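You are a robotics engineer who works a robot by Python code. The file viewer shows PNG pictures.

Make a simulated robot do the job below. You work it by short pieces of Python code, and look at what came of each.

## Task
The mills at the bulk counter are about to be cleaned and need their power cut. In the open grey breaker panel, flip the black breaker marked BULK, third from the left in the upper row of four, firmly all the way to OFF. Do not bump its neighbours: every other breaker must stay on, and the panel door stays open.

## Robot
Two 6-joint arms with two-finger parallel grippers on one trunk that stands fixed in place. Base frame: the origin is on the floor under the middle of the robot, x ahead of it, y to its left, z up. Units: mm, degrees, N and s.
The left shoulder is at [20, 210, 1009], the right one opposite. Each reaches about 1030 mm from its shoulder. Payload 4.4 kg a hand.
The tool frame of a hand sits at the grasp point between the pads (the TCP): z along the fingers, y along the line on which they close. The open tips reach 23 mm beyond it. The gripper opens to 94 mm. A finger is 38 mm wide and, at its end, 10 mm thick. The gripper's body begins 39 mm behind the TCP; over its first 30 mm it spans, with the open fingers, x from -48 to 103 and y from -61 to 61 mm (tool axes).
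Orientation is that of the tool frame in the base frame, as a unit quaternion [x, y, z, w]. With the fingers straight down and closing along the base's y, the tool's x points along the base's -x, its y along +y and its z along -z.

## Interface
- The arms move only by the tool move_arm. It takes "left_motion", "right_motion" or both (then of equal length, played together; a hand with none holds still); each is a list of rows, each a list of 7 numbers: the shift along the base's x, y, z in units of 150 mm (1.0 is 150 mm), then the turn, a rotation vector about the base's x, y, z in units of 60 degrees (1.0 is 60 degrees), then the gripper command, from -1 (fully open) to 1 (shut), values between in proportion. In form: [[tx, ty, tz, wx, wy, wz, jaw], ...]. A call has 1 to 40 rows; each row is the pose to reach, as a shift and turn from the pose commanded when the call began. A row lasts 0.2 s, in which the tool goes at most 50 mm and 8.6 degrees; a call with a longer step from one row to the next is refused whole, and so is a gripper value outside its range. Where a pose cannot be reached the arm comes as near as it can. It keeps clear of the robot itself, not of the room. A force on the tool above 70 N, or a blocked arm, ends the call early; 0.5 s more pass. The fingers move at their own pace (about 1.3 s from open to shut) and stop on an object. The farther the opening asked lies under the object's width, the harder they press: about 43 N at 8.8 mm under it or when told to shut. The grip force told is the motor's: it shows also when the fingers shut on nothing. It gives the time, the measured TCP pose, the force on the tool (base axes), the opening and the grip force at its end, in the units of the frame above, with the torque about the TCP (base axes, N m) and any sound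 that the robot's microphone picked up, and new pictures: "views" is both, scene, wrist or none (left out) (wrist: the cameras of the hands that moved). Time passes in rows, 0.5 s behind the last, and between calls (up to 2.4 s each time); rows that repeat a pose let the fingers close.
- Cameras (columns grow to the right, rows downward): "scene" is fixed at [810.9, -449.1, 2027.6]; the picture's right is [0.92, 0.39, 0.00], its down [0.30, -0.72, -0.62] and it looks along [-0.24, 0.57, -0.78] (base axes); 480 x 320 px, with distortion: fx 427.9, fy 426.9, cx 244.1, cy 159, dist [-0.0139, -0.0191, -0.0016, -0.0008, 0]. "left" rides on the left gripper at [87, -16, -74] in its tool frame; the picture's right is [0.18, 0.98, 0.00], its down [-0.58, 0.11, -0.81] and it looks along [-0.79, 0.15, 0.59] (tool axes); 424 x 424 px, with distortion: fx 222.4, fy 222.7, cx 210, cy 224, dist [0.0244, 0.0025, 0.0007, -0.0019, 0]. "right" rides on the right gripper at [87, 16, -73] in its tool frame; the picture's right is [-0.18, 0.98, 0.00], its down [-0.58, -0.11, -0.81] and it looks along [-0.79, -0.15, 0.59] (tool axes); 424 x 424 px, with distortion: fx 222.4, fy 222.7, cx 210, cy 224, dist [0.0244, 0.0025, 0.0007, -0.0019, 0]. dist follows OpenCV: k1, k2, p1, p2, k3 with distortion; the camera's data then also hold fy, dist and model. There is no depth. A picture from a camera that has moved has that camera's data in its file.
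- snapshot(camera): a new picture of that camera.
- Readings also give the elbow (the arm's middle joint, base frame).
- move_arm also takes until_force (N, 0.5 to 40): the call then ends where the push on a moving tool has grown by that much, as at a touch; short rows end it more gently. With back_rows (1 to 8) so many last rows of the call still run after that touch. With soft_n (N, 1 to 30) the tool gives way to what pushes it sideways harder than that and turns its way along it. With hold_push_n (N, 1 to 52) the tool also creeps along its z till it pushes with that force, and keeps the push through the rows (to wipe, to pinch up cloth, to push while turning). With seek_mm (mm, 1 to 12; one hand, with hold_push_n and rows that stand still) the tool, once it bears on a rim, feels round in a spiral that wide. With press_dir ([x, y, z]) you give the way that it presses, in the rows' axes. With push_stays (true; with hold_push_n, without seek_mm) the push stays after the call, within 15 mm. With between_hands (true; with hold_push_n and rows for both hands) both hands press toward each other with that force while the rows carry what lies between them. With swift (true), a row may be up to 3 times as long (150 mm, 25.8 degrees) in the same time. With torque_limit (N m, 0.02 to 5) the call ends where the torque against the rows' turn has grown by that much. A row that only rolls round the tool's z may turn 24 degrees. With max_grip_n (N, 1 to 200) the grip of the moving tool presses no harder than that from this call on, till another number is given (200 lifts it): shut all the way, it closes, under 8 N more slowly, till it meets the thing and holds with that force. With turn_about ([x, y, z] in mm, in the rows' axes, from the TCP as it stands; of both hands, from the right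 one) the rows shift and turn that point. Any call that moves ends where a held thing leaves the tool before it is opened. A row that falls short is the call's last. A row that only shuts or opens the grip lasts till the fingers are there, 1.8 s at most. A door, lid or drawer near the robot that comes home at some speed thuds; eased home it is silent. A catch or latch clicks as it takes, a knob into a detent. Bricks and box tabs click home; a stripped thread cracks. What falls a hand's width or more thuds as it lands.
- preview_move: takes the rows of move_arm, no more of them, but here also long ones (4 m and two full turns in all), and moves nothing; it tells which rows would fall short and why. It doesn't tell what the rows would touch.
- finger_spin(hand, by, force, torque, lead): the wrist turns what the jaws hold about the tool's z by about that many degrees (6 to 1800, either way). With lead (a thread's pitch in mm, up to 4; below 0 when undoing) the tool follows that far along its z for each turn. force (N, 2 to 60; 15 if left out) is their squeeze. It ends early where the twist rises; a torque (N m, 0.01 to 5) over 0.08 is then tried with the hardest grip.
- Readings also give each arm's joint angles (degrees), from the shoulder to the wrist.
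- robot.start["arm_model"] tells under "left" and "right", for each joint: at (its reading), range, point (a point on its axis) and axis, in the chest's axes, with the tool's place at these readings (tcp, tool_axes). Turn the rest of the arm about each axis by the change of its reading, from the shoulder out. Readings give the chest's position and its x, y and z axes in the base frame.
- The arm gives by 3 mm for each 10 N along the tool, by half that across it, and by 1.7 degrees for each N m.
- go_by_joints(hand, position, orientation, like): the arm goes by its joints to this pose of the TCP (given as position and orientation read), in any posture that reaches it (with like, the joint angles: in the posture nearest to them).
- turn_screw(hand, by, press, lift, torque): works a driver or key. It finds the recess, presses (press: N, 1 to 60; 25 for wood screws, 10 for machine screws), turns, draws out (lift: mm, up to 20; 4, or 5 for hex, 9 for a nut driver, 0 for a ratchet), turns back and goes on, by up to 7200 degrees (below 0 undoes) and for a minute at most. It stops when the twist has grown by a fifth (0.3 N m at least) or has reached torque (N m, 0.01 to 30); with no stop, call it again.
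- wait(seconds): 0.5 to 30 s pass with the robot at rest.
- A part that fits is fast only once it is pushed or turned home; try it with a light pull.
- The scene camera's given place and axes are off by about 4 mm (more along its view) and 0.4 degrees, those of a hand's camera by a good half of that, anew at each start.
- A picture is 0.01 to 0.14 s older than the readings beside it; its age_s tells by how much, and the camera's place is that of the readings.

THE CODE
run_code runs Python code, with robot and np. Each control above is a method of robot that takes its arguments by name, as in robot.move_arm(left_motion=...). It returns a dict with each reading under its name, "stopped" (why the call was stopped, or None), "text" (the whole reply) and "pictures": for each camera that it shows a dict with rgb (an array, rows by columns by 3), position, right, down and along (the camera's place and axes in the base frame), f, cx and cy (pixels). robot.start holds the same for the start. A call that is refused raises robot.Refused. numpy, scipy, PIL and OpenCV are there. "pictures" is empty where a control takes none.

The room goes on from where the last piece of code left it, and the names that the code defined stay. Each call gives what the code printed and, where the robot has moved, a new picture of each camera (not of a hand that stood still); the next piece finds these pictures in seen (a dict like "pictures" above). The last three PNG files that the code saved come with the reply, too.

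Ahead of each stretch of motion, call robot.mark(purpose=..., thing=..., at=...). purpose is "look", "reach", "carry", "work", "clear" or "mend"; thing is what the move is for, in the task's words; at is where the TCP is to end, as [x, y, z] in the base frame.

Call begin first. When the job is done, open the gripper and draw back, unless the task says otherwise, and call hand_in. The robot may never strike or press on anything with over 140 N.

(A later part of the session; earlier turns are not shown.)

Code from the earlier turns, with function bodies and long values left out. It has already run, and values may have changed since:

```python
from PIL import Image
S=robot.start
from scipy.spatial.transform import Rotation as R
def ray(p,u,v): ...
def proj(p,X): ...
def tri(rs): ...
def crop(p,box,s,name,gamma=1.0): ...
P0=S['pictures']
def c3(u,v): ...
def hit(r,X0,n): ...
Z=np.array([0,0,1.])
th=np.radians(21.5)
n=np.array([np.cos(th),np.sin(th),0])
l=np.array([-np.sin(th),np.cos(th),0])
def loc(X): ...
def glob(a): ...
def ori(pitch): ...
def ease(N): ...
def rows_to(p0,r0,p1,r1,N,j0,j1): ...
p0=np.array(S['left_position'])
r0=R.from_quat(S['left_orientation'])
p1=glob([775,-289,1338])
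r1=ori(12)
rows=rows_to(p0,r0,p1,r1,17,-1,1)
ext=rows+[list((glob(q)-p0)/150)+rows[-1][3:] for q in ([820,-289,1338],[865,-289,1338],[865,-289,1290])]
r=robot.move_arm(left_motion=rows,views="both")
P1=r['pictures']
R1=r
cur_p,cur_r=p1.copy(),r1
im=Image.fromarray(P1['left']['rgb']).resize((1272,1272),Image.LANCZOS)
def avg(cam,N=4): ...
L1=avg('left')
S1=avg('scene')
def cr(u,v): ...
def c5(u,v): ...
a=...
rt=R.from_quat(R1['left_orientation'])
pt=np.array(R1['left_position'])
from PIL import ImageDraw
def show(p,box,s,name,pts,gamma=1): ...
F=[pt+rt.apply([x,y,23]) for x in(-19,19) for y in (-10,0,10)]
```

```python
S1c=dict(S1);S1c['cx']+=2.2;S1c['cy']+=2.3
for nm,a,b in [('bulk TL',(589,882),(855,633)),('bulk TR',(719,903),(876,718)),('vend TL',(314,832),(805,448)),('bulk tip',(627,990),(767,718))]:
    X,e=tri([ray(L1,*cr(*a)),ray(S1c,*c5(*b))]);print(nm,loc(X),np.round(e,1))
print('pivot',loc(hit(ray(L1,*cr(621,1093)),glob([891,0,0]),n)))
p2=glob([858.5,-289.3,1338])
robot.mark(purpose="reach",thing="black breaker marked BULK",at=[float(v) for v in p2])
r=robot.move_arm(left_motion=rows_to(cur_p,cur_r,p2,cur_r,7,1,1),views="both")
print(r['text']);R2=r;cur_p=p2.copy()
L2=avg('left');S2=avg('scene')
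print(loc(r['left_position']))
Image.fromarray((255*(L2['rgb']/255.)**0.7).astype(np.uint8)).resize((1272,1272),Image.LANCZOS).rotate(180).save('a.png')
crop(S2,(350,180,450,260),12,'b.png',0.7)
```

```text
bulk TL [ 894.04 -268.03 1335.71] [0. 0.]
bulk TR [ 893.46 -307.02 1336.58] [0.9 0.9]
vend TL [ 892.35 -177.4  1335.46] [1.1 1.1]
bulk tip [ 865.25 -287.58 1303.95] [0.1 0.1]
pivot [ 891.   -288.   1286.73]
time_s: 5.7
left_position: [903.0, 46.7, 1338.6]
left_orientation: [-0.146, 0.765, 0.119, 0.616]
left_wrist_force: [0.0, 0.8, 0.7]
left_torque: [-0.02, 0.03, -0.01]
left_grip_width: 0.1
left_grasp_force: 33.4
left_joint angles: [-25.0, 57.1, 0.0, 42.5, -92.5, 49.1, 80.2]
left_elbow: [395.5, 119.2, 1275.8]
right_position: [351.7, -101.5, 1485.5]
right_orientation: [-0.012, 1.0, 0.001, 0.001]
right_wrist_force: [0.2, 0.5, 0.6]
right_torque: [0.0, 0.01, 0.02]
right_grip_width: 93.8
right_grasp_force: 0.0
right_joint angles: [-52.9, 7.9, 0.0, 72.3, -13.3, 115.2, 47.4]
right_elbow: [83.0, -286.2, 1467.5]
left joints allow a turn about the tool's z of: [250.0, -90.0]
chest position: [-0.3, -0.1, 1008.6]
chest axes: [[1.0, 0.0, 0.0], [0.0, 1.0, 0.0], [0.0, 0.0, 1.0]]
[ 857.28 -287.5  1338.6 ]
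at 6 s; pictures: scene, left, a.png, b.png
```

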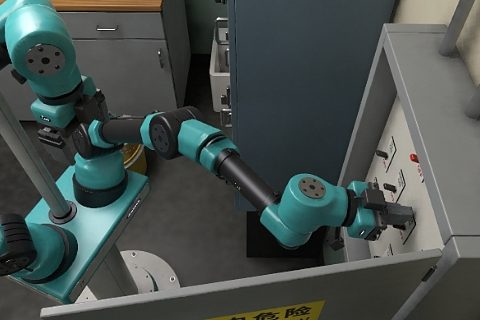

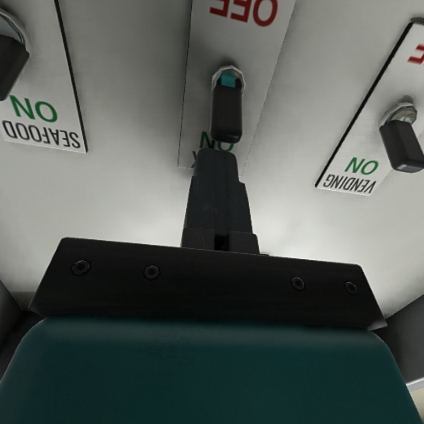

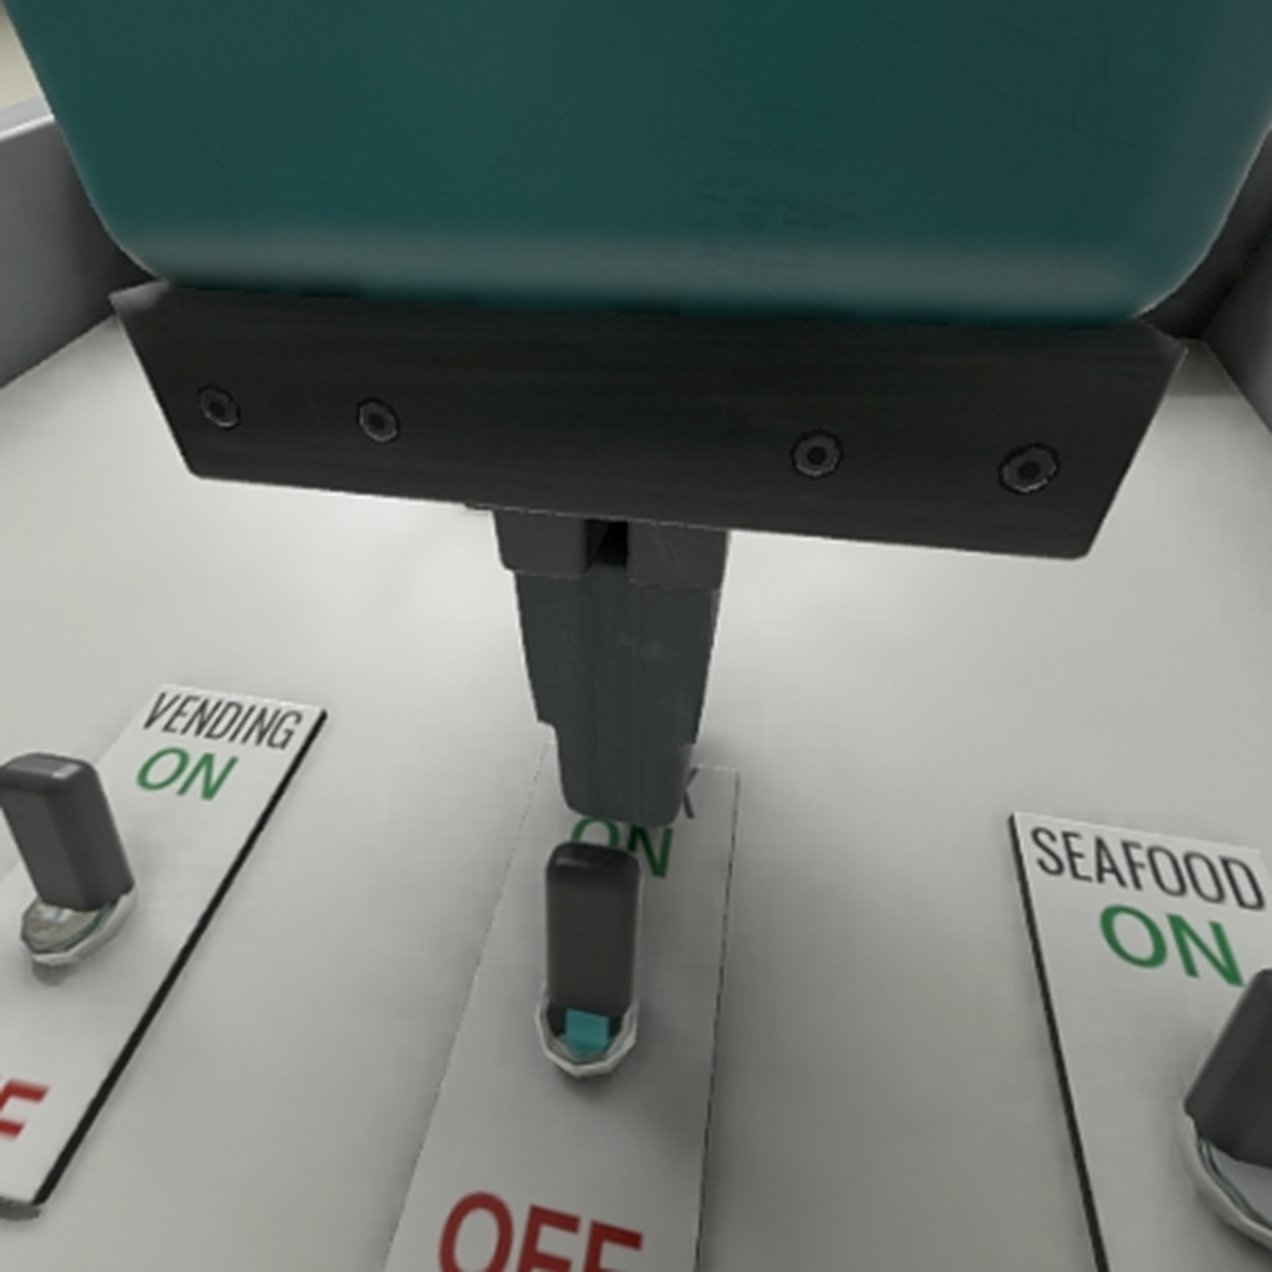

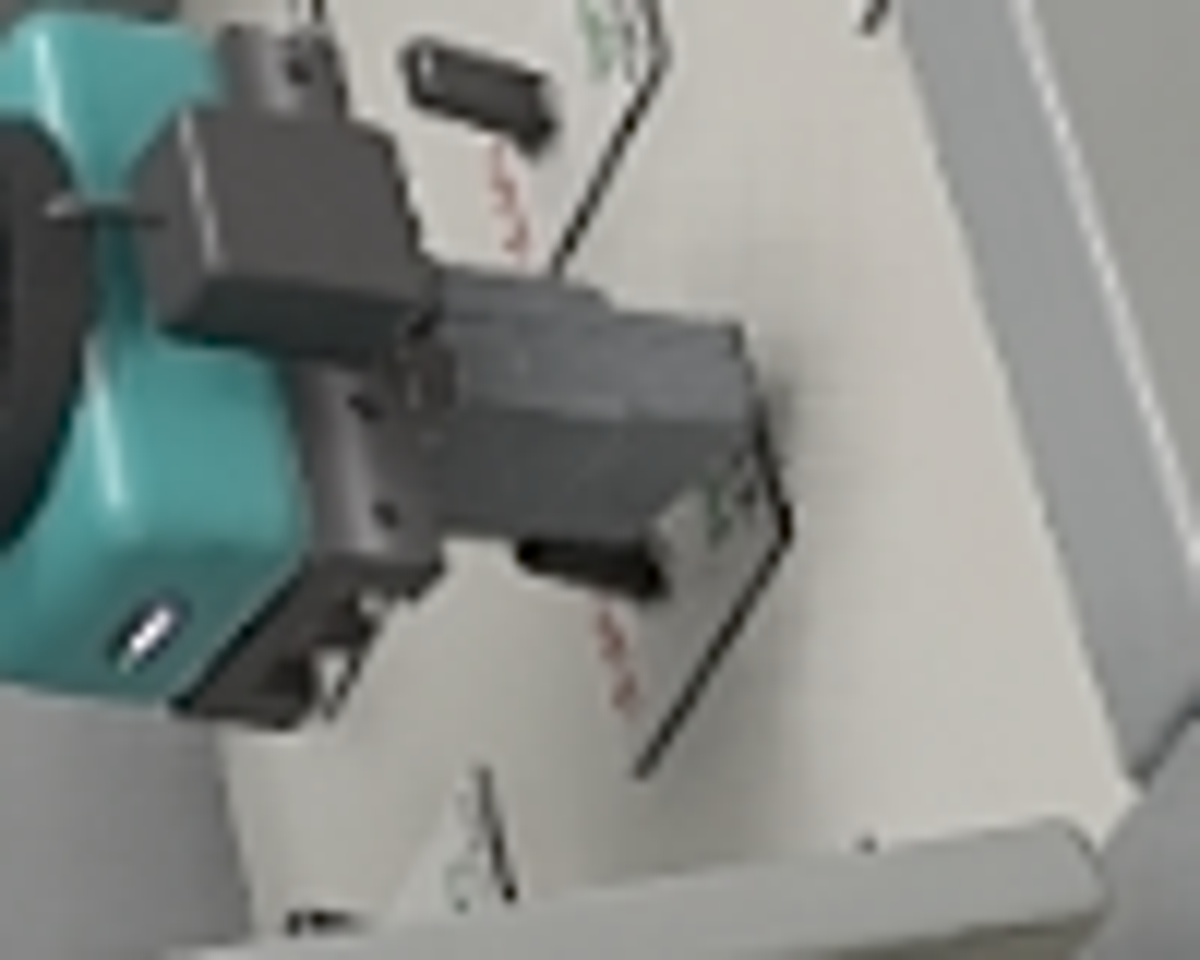

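```python
for nm,a,b in [('vend TL',(314,832),(162,684)),('vend TR',(428,852),(323,707)),('vend BR',(295,1197),(35,1202)),('sea TL',(902,939),(1015,813)),('vend tip',(279,923),(50,769))]:
    X,e=tri([ray(L1,*cr(*a)),ray(L2,*cr(*b))]);print(nm,loc(X),np.round(e,1))
for nm,a,d in [('tip',(593,855),865),('tipL',(547,872),865),('tipR',(639,878),865),('pivot',(586,1025),891),('plate TR',(741,770),893.5),('finger',(620,823),876.5)]:
    print(nm,loc(hit(ray(L2,*cr(*a)),glob([d,0,0]),n)))
rt=R.from_quat(R2['left_orientation']);pt=np.array(R2['left_position'])
print(loc(pt),loc(pt+rt.apply([19,0,23])),loc(pt+rt.apply([-19,0,23])),loc(pt+rt.apply([103,0,-39])),loc(L2['position']))
```

```text
vend TL [ 889.11 -177.73 1334.16] [0.9 0.9]
vend TR [ 890.73 -215.92 1334.68] [0.8 0.8]
vend BR [ 886.77 -218.76 1255.05] [0.6 0.6]
sea TL [ 897.52 -360.71 1336.69] [0. 0.]
vend tip [ 863.87 -196.58 1302.87] [0.7 0.7]
tip [ 865.   -286.26 1303.  ]
tipL [ 865.   -280.25 1299.55]
tipR [ 865.   -293.47 1300.93]
pivot [ 891.   -286.55 1286.17]
plate TR [ 893.5  -307.26 1334.94]
finger [ 876.5  -287.53 1313.04]
[ 857.28 -287.5  1338.6 ] [ 875.71 -287.38 1315.14] [ 883.8  -287.43 1352.27] [ 797.25 -287.52 1246.26] [ 767.47 -303.5  1268.5 ]
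at 6 s; pictures: none, as the robot has not moved
```

```python
p3=glob([859.5,-288.3,1302])
robot.mark(purpose="work",thing="black breaker marked BULK",at=[float(v) for v in p3])
r=robot.move_arm(left_motion=rows_to(cur_p,cur_r,p3,cur_r,14,1,1),until_force=25,views="both")
print(r['text'],r['stopped']);R3=r
L3=avg('left');S3=avg('scene')
print(loc(r['left_position']),loc(r['left_wrist_force']))
Image.fromarray((255*(L3['rgb']/255.)**0.7).astype(np.uint8)).resize((1272,1272),Image.LANCZOS).rotate(180).save('a.png')
crop(S3,(350,180,450,260),12,'b.png',0.7)
```

```text
time_s: 8.9
left_position: [904.1, 47.1, 1310.7]
left_orientation: [-0.145, 0.76, 0.117, 0.623]
left_wrist_force: [0.9, -3.9, 15.4]
left_torque: [0.05, -0.29, -0.04]
left_grip_width: 0.1
left_grasp_force: 33.7
left_joint angles: [-23.5, 55.0, 0.0, 51.0, -99.7, 48.2, 89.8]
left_elbow: [393.9, 132.9, 1287.7]
right_position: [351.4, -101.6, 1485.6]
right_orientation: [-0.012, 1.0, 0.001, 0.001]
right_wrist_force: [0.5, 0.2, 0.3]
right_torque: [-0.01, 0.01, 0.01]
right_grip_width: 93.8
right_grasp_force: 0.0
right_joint angles: [-52.9, 7.9, 0.0, 72.3, -13.3, 115.2, 47.4]
right_elbow: [83.0, -286.2, 1467.5]
left joints allow a turn about the tool's z of: [260.0, -80.0]
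chest position: [-0.5, -0.2, 1008.6]
chest axes: [[1.0, -0.0001, 0.0002], [0.0001, 1.0, 0.0001], [-0.0002, -0.0001, 1.0]]
heard: click None
[ 858.45 -287.53 1310.7 ] [-0.59 -3.96 15.4 ]
at 9 s; pictures: scene, left, a.png, b.png
```

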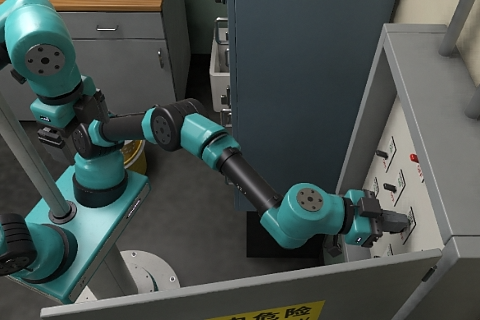

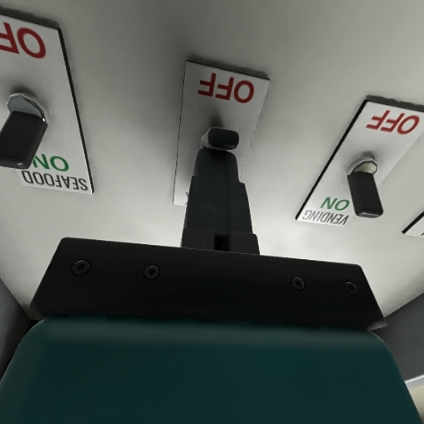

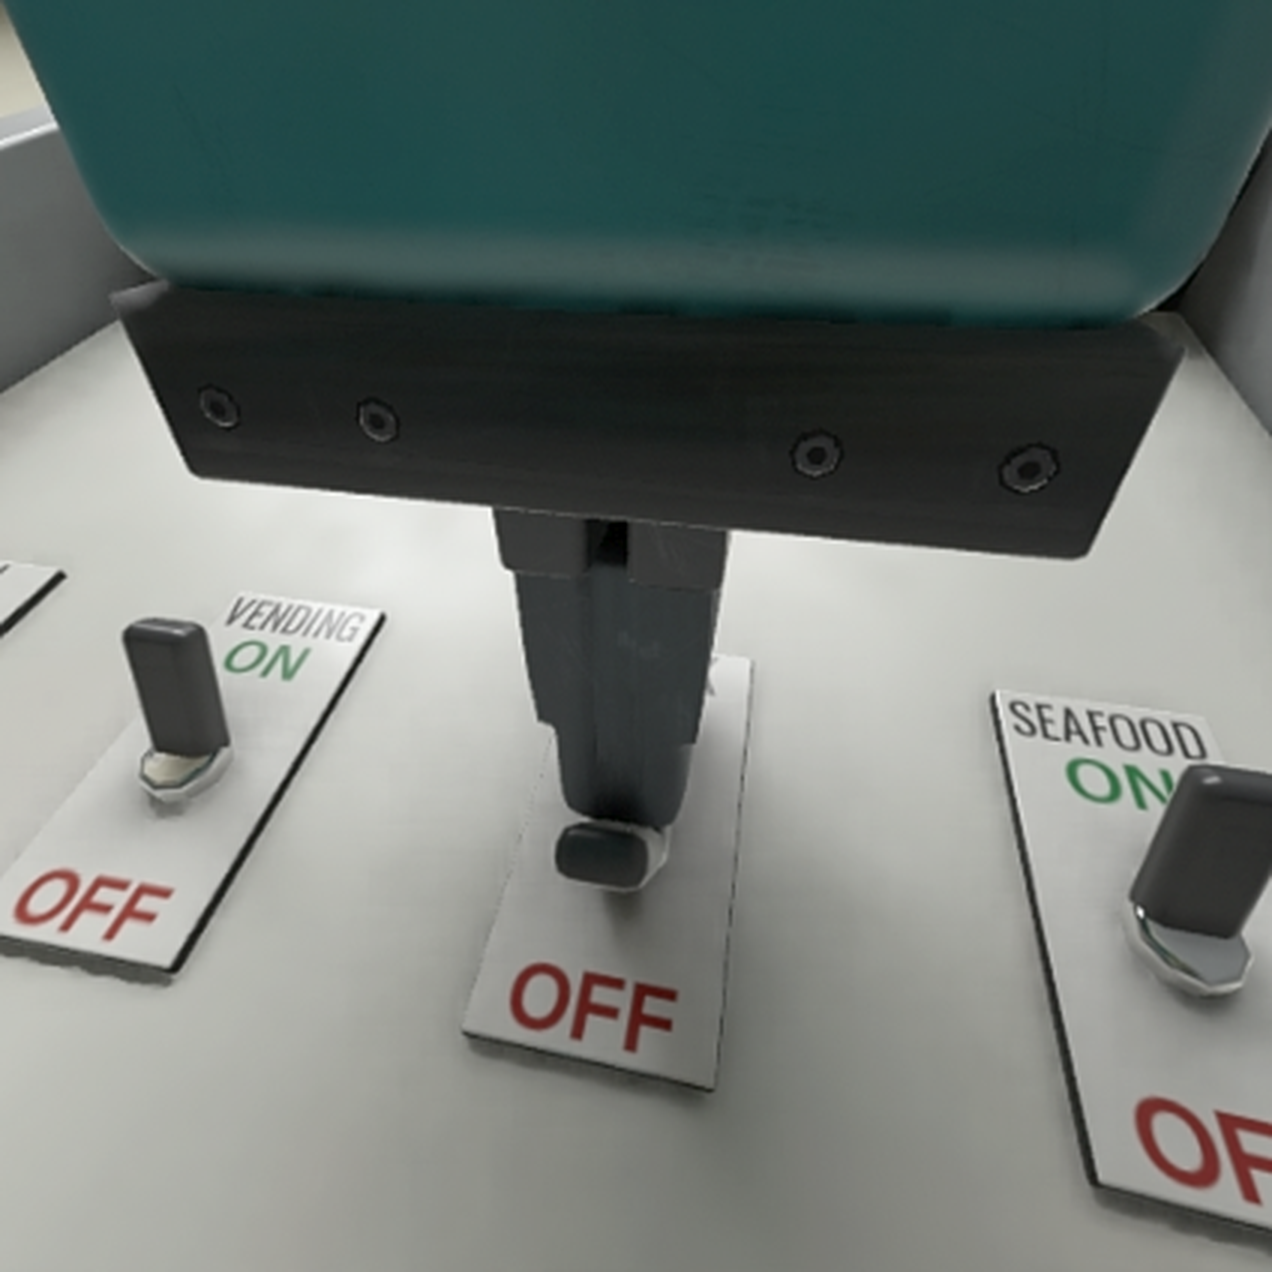

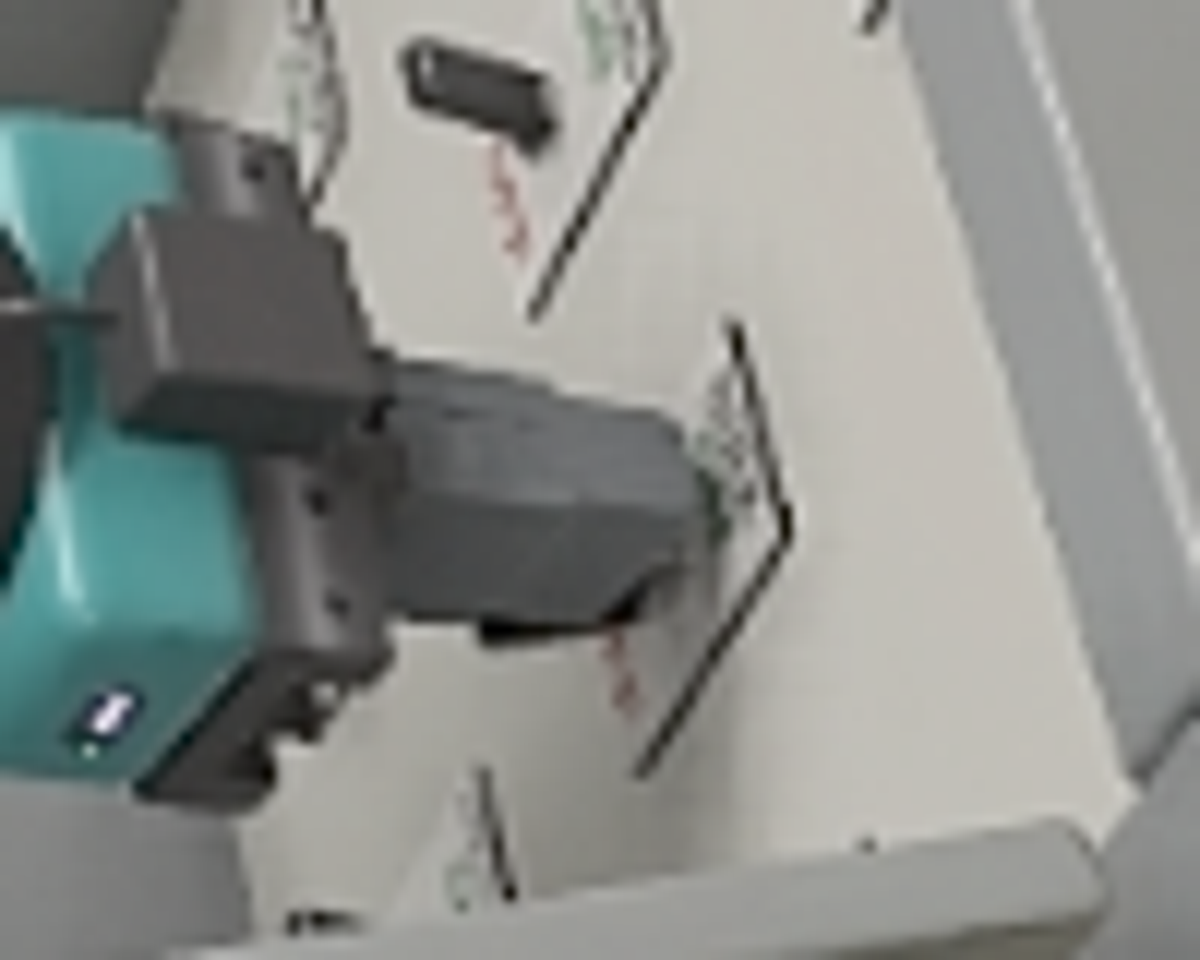

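```python
for nm,p,a,d in [('ON tip',L2,(593,855),864.5),('ON tip L1',L1,(627,990),864.5),('now tip',L3,(602,855),864.5),('collar L',L2,(535,1012),892),('collar R',L2,(638,1028),892),('collar bot',L2,(583,1077),892),('collar bot now',L3,(620,893),892),('collar R now',L3,(670,850),892),('plate TR now',L3,(753,659),892),('plate BR now',L3,(713,1087),892),('plate BL now',L3,(463,1030),892),('vend tip now',L3,(165,627),863.5)]:
    print(nm,loc(hit(ray(p,*cr(*a)),glob([d,0,0]),n)))
for nm,a,b,c in [('vend TL',(314,832),(162,684),(241,592)),('vend TR',(428,852),(323,707),(382,611)),('vend BR',(295,1197),(35,1202),(171,970)),('sea TL',(902,939),(1015,813),(997,690)),('vend tip',(279,923),(50,769),(165,627))]:
    X,e=tri([ray(L1,*cr(*a)),ray(L2,*cr(*b)),ray(L3,*cr(*c))]);print(nm,loc(X),np.round(e,1))
crop(L3,(170,90,280,200),10,'a.png',0.6).rotate(180).save('a.png')
```

```text
ON tip [ 864.5  -286.35 1302.83]
ON tip L1 [ 864.5  -287.73 1303.77]
now tip [ 864.5  -287.14 1274.85]
collar L [ 892.   -277.87 1286.61]
collar R [ 892.   -294.63 1287.36]
collar bot [ 892.   -287.5  1279.79]
collar bot now [ 892.   -287.33 1279.01]
collar R now [ 892.   -295.   1288.17]
plate TR now [ 892.   -307.14 1335.25]
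plate BR now [ 892.   -306.61 1254.31]
plate BL now [ 892.   -266.9  1254.43]
vend tip now [ 863.5  -194.85 1303.36]
vend TL [ 889.05 -177.72 1334.13] [1.  0.9 0.1]
vend TR [ 890.2  -215.99 1334.44] [0.9 0.6 0.4]
vend BR [ 889.22 -217.2  1254.52] [1.  0.3 0.7]
sea TL [ 892.35 -359.16 1334.77] [0.3 0.9 0.6]
vend tip [ 862.38 -197.29 1302.45] [0.9 0.8 0.8]
at 9 s; pictures: a.png
```

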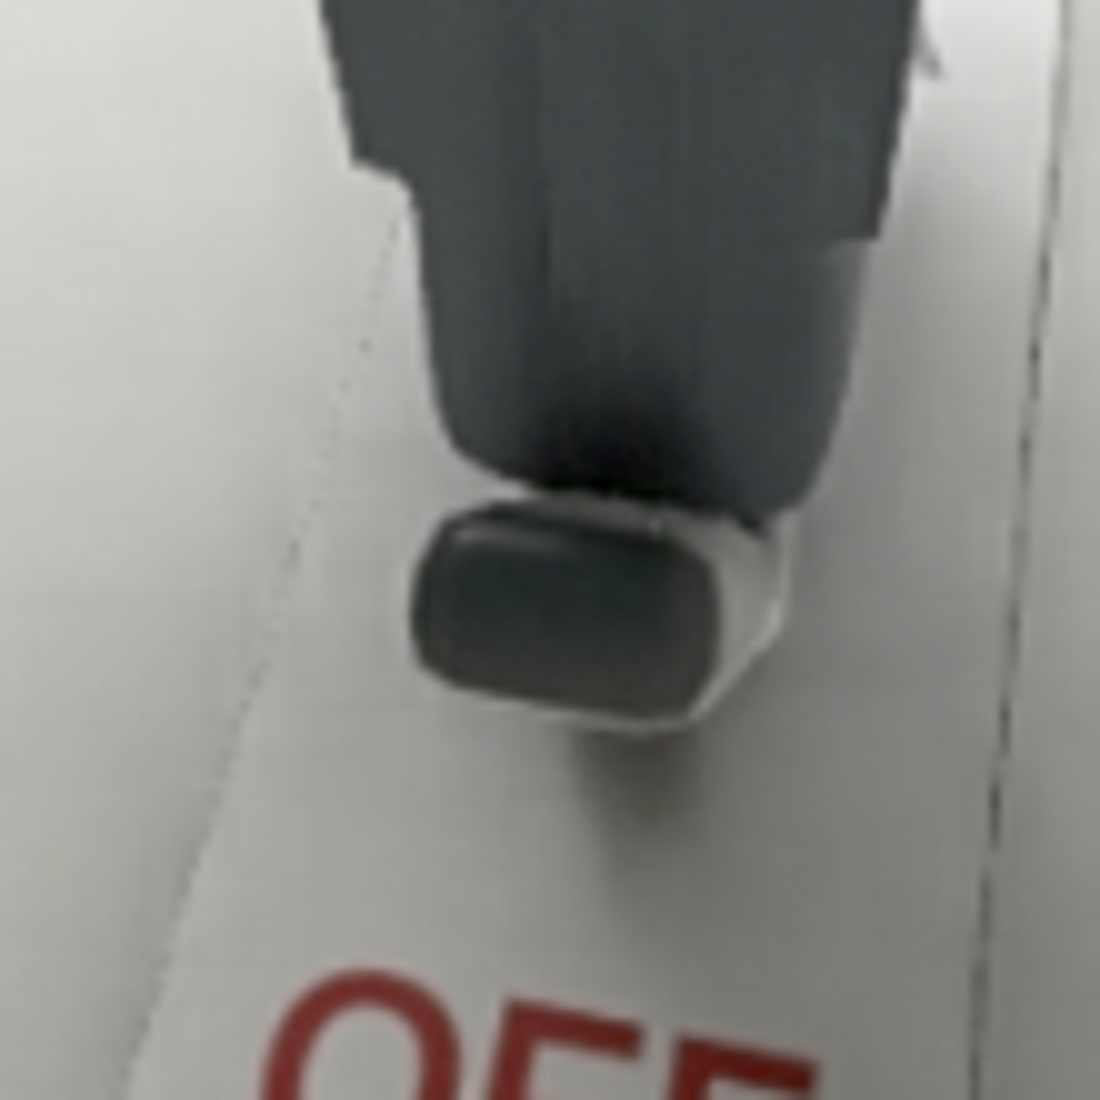

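```python
cur_p=p3.copy()
N=12;s=ease(N)
dz=np.array([7,14,19,23,26,28,30,31,32,33,33,33.])
jaw=[1,1,1,1,0.6,0.2,-0.2,-0.6,-1,-1,-1,-1]
rows=[list((-170*s[i]*n+dz[i]*Z)/150)+[0,0,0,jaw[i]] for i in range(N)]
p4=cur_p-170*n+33*Z
robot.mark(purpose="clear",thing="black breaker marked BULK",at=[float(v) for v in p4])
r=robot.move_arm(left_motion=rows,views="both")
print(r['text'],r['stopped'])
L4=avg('left');S4=avg('scene')
Image.fromarray(L4['rgb']).resize((1272,1272),Image.LANCZOS).rotate(180).save('a.png')
A=crop(P0['scene'],(330,110,450,280),6,'b.png');B=crop(S4,(330,110,450,280),6,'b.png')
W=Image.new('RGB',(A.width*2,A.height));W.paste(A,(0,0));W.paste(B,(A.width,0));W.save('b.png')
D=np.abs(S4['rgb'].astype(int)-P0['scene']['rgb'].astype(int));Image.fromarray(np.clip(D*3,0,255).astype(np.uint8)).resize((960,640)).save('c.png')
```

```text
time_s: 11.7
left_position: [746.6, -14.6, 1335.1]
left_orientation: [-0.144, 0.764, 0.118, 0.618]
left_wrist_force: [0.1, -0.4, 0.6]
left_torque: [-0.02, -0.01, -0.03]
left_grip_width: 94.1
left_grasp_force: 0.1
left_joint angles: [-33.4, 37.6, 0.0, 84.4, -104.8, 60.5, 105.9]
left_elbow: [285.8, 159.8, 1394.2]
right_position: [351.7, -101.4, 1485.5]
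right_orientation: [-0.012, 1.0, 0.001, 0.001]
right_wrist_force: [-0.9, -0.6, -0.1]
right_torque: [0.01, -0.03, -0.01]
right_grip_width: 93.8
right_grasp_force: 0.2
right_joint angles: [-52.9, 7.9, 0.0, 72.3, -13.3, 115.2, 47.4]
right_elbow: [83.0, -286.2, 1467.5]
left joints allow a turn about the tool's z of: [270.0, -60.0]
chest position: [-0.3, -0.1, 1008.6]
chest axes: [[1.0, 0.0, 0.0], [0.0, 1.0, 0.0], [0.0, 0.0, 1.0]] None
at 12 s; pictures: scene, left, a.png, b.png, c.png
```

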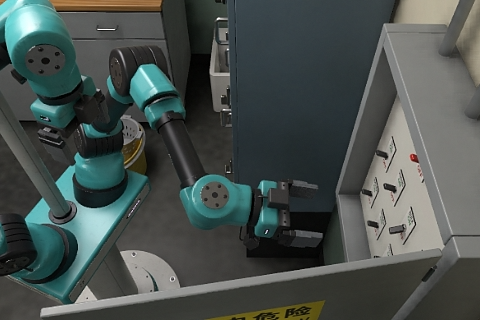

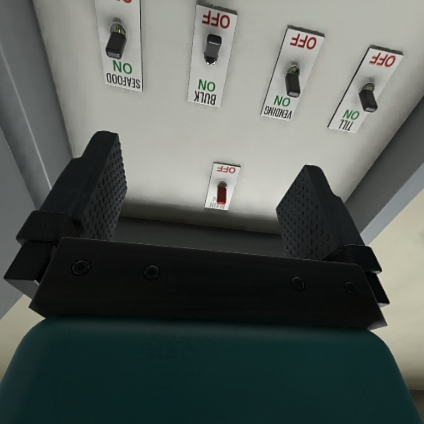

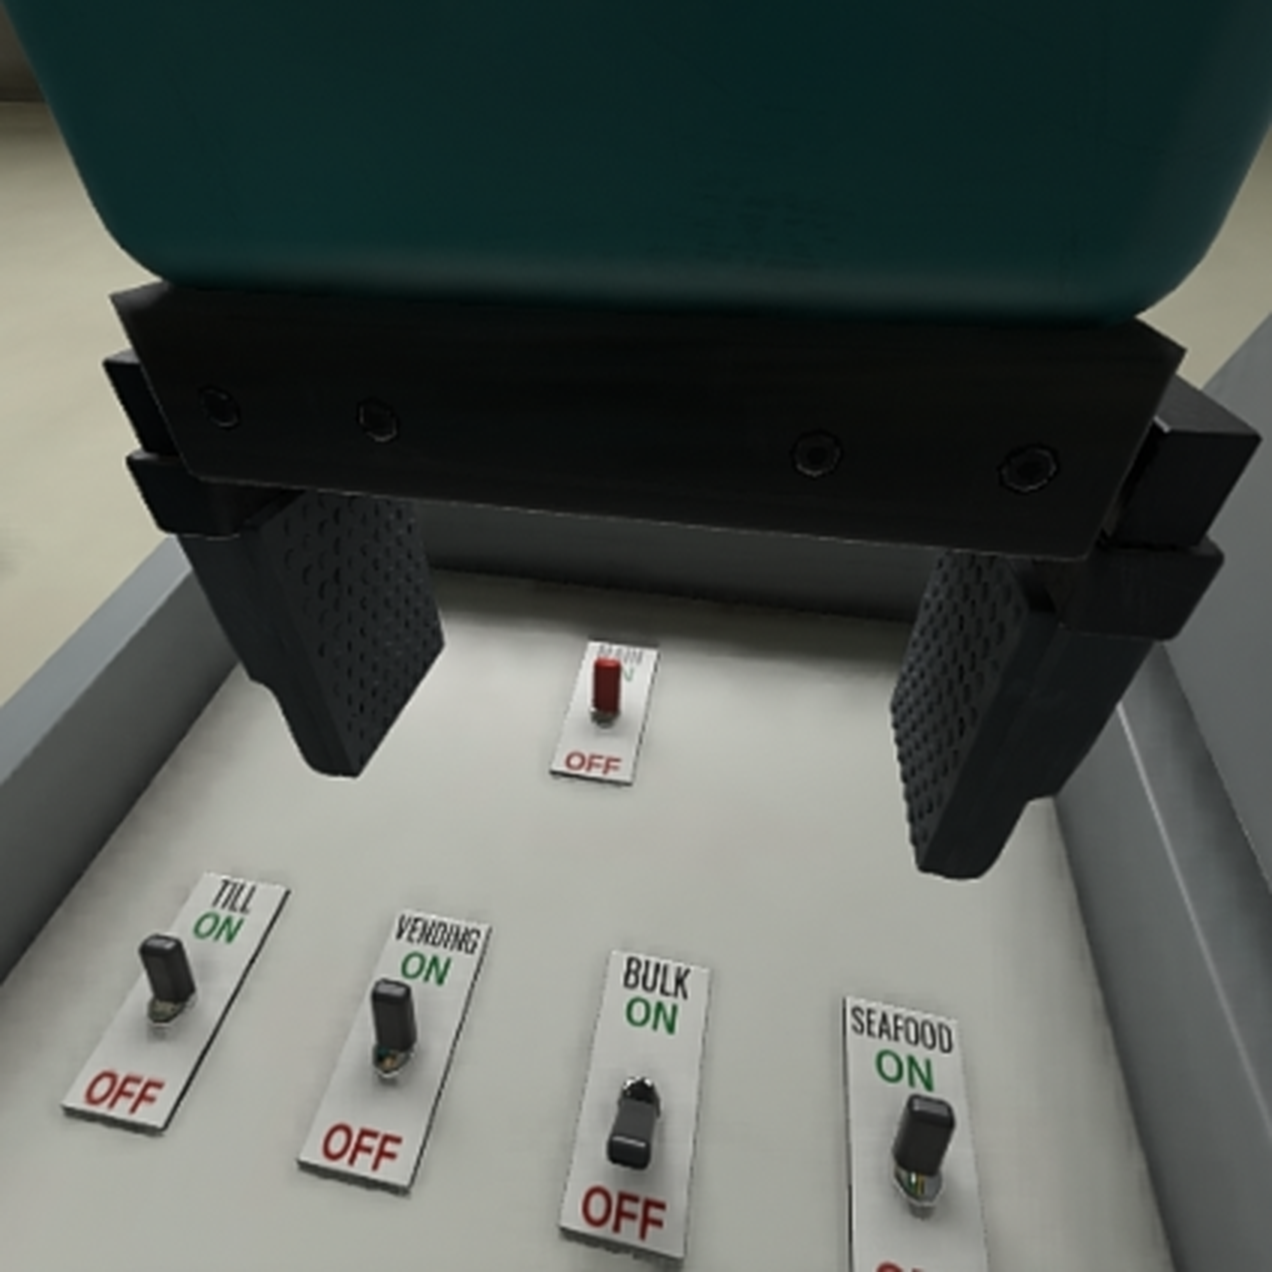

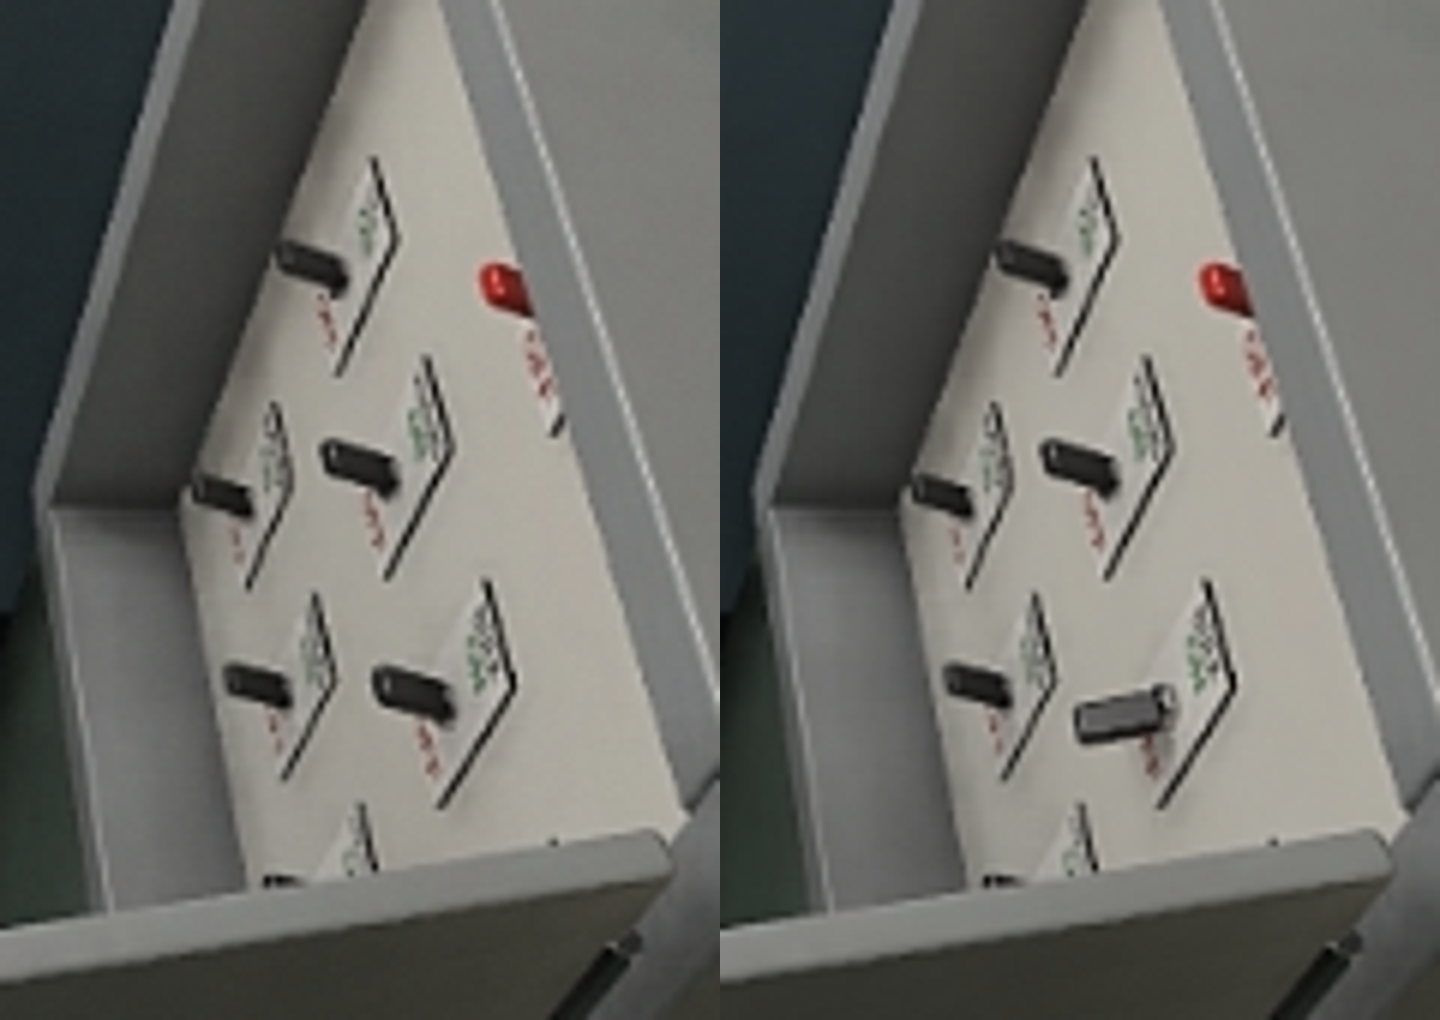

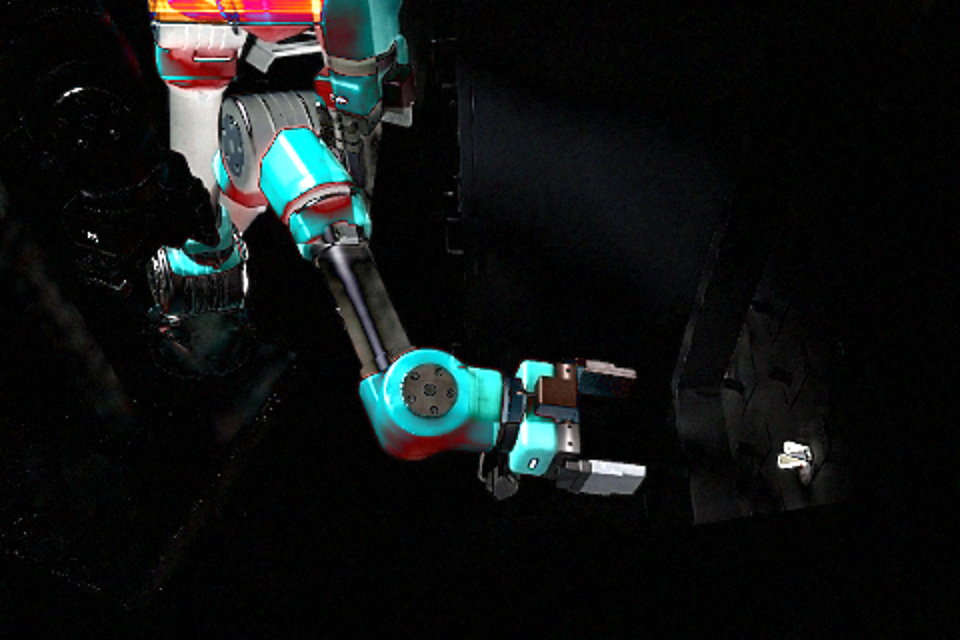

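```python
for nm,a,d in [('bulk tip',(628,1151),864.5),('vend tip',(391,989),863.5),('sea tip',(932,1107),865)]:
    print(nm,loc(hit(ray(L4,*cr(*a)),glob([d,0,0]),n)))
```

```text
bulk tip [ 864.5  -286.8  1276.07]
vend tip [ 863.5  -196.17 1303.96]
sea tip [ 865.   -378.2  1303.75]
at 12 s; pictures: none, as the robot has not moved
```

Request:
hand_in()

```text
Handed in.
```

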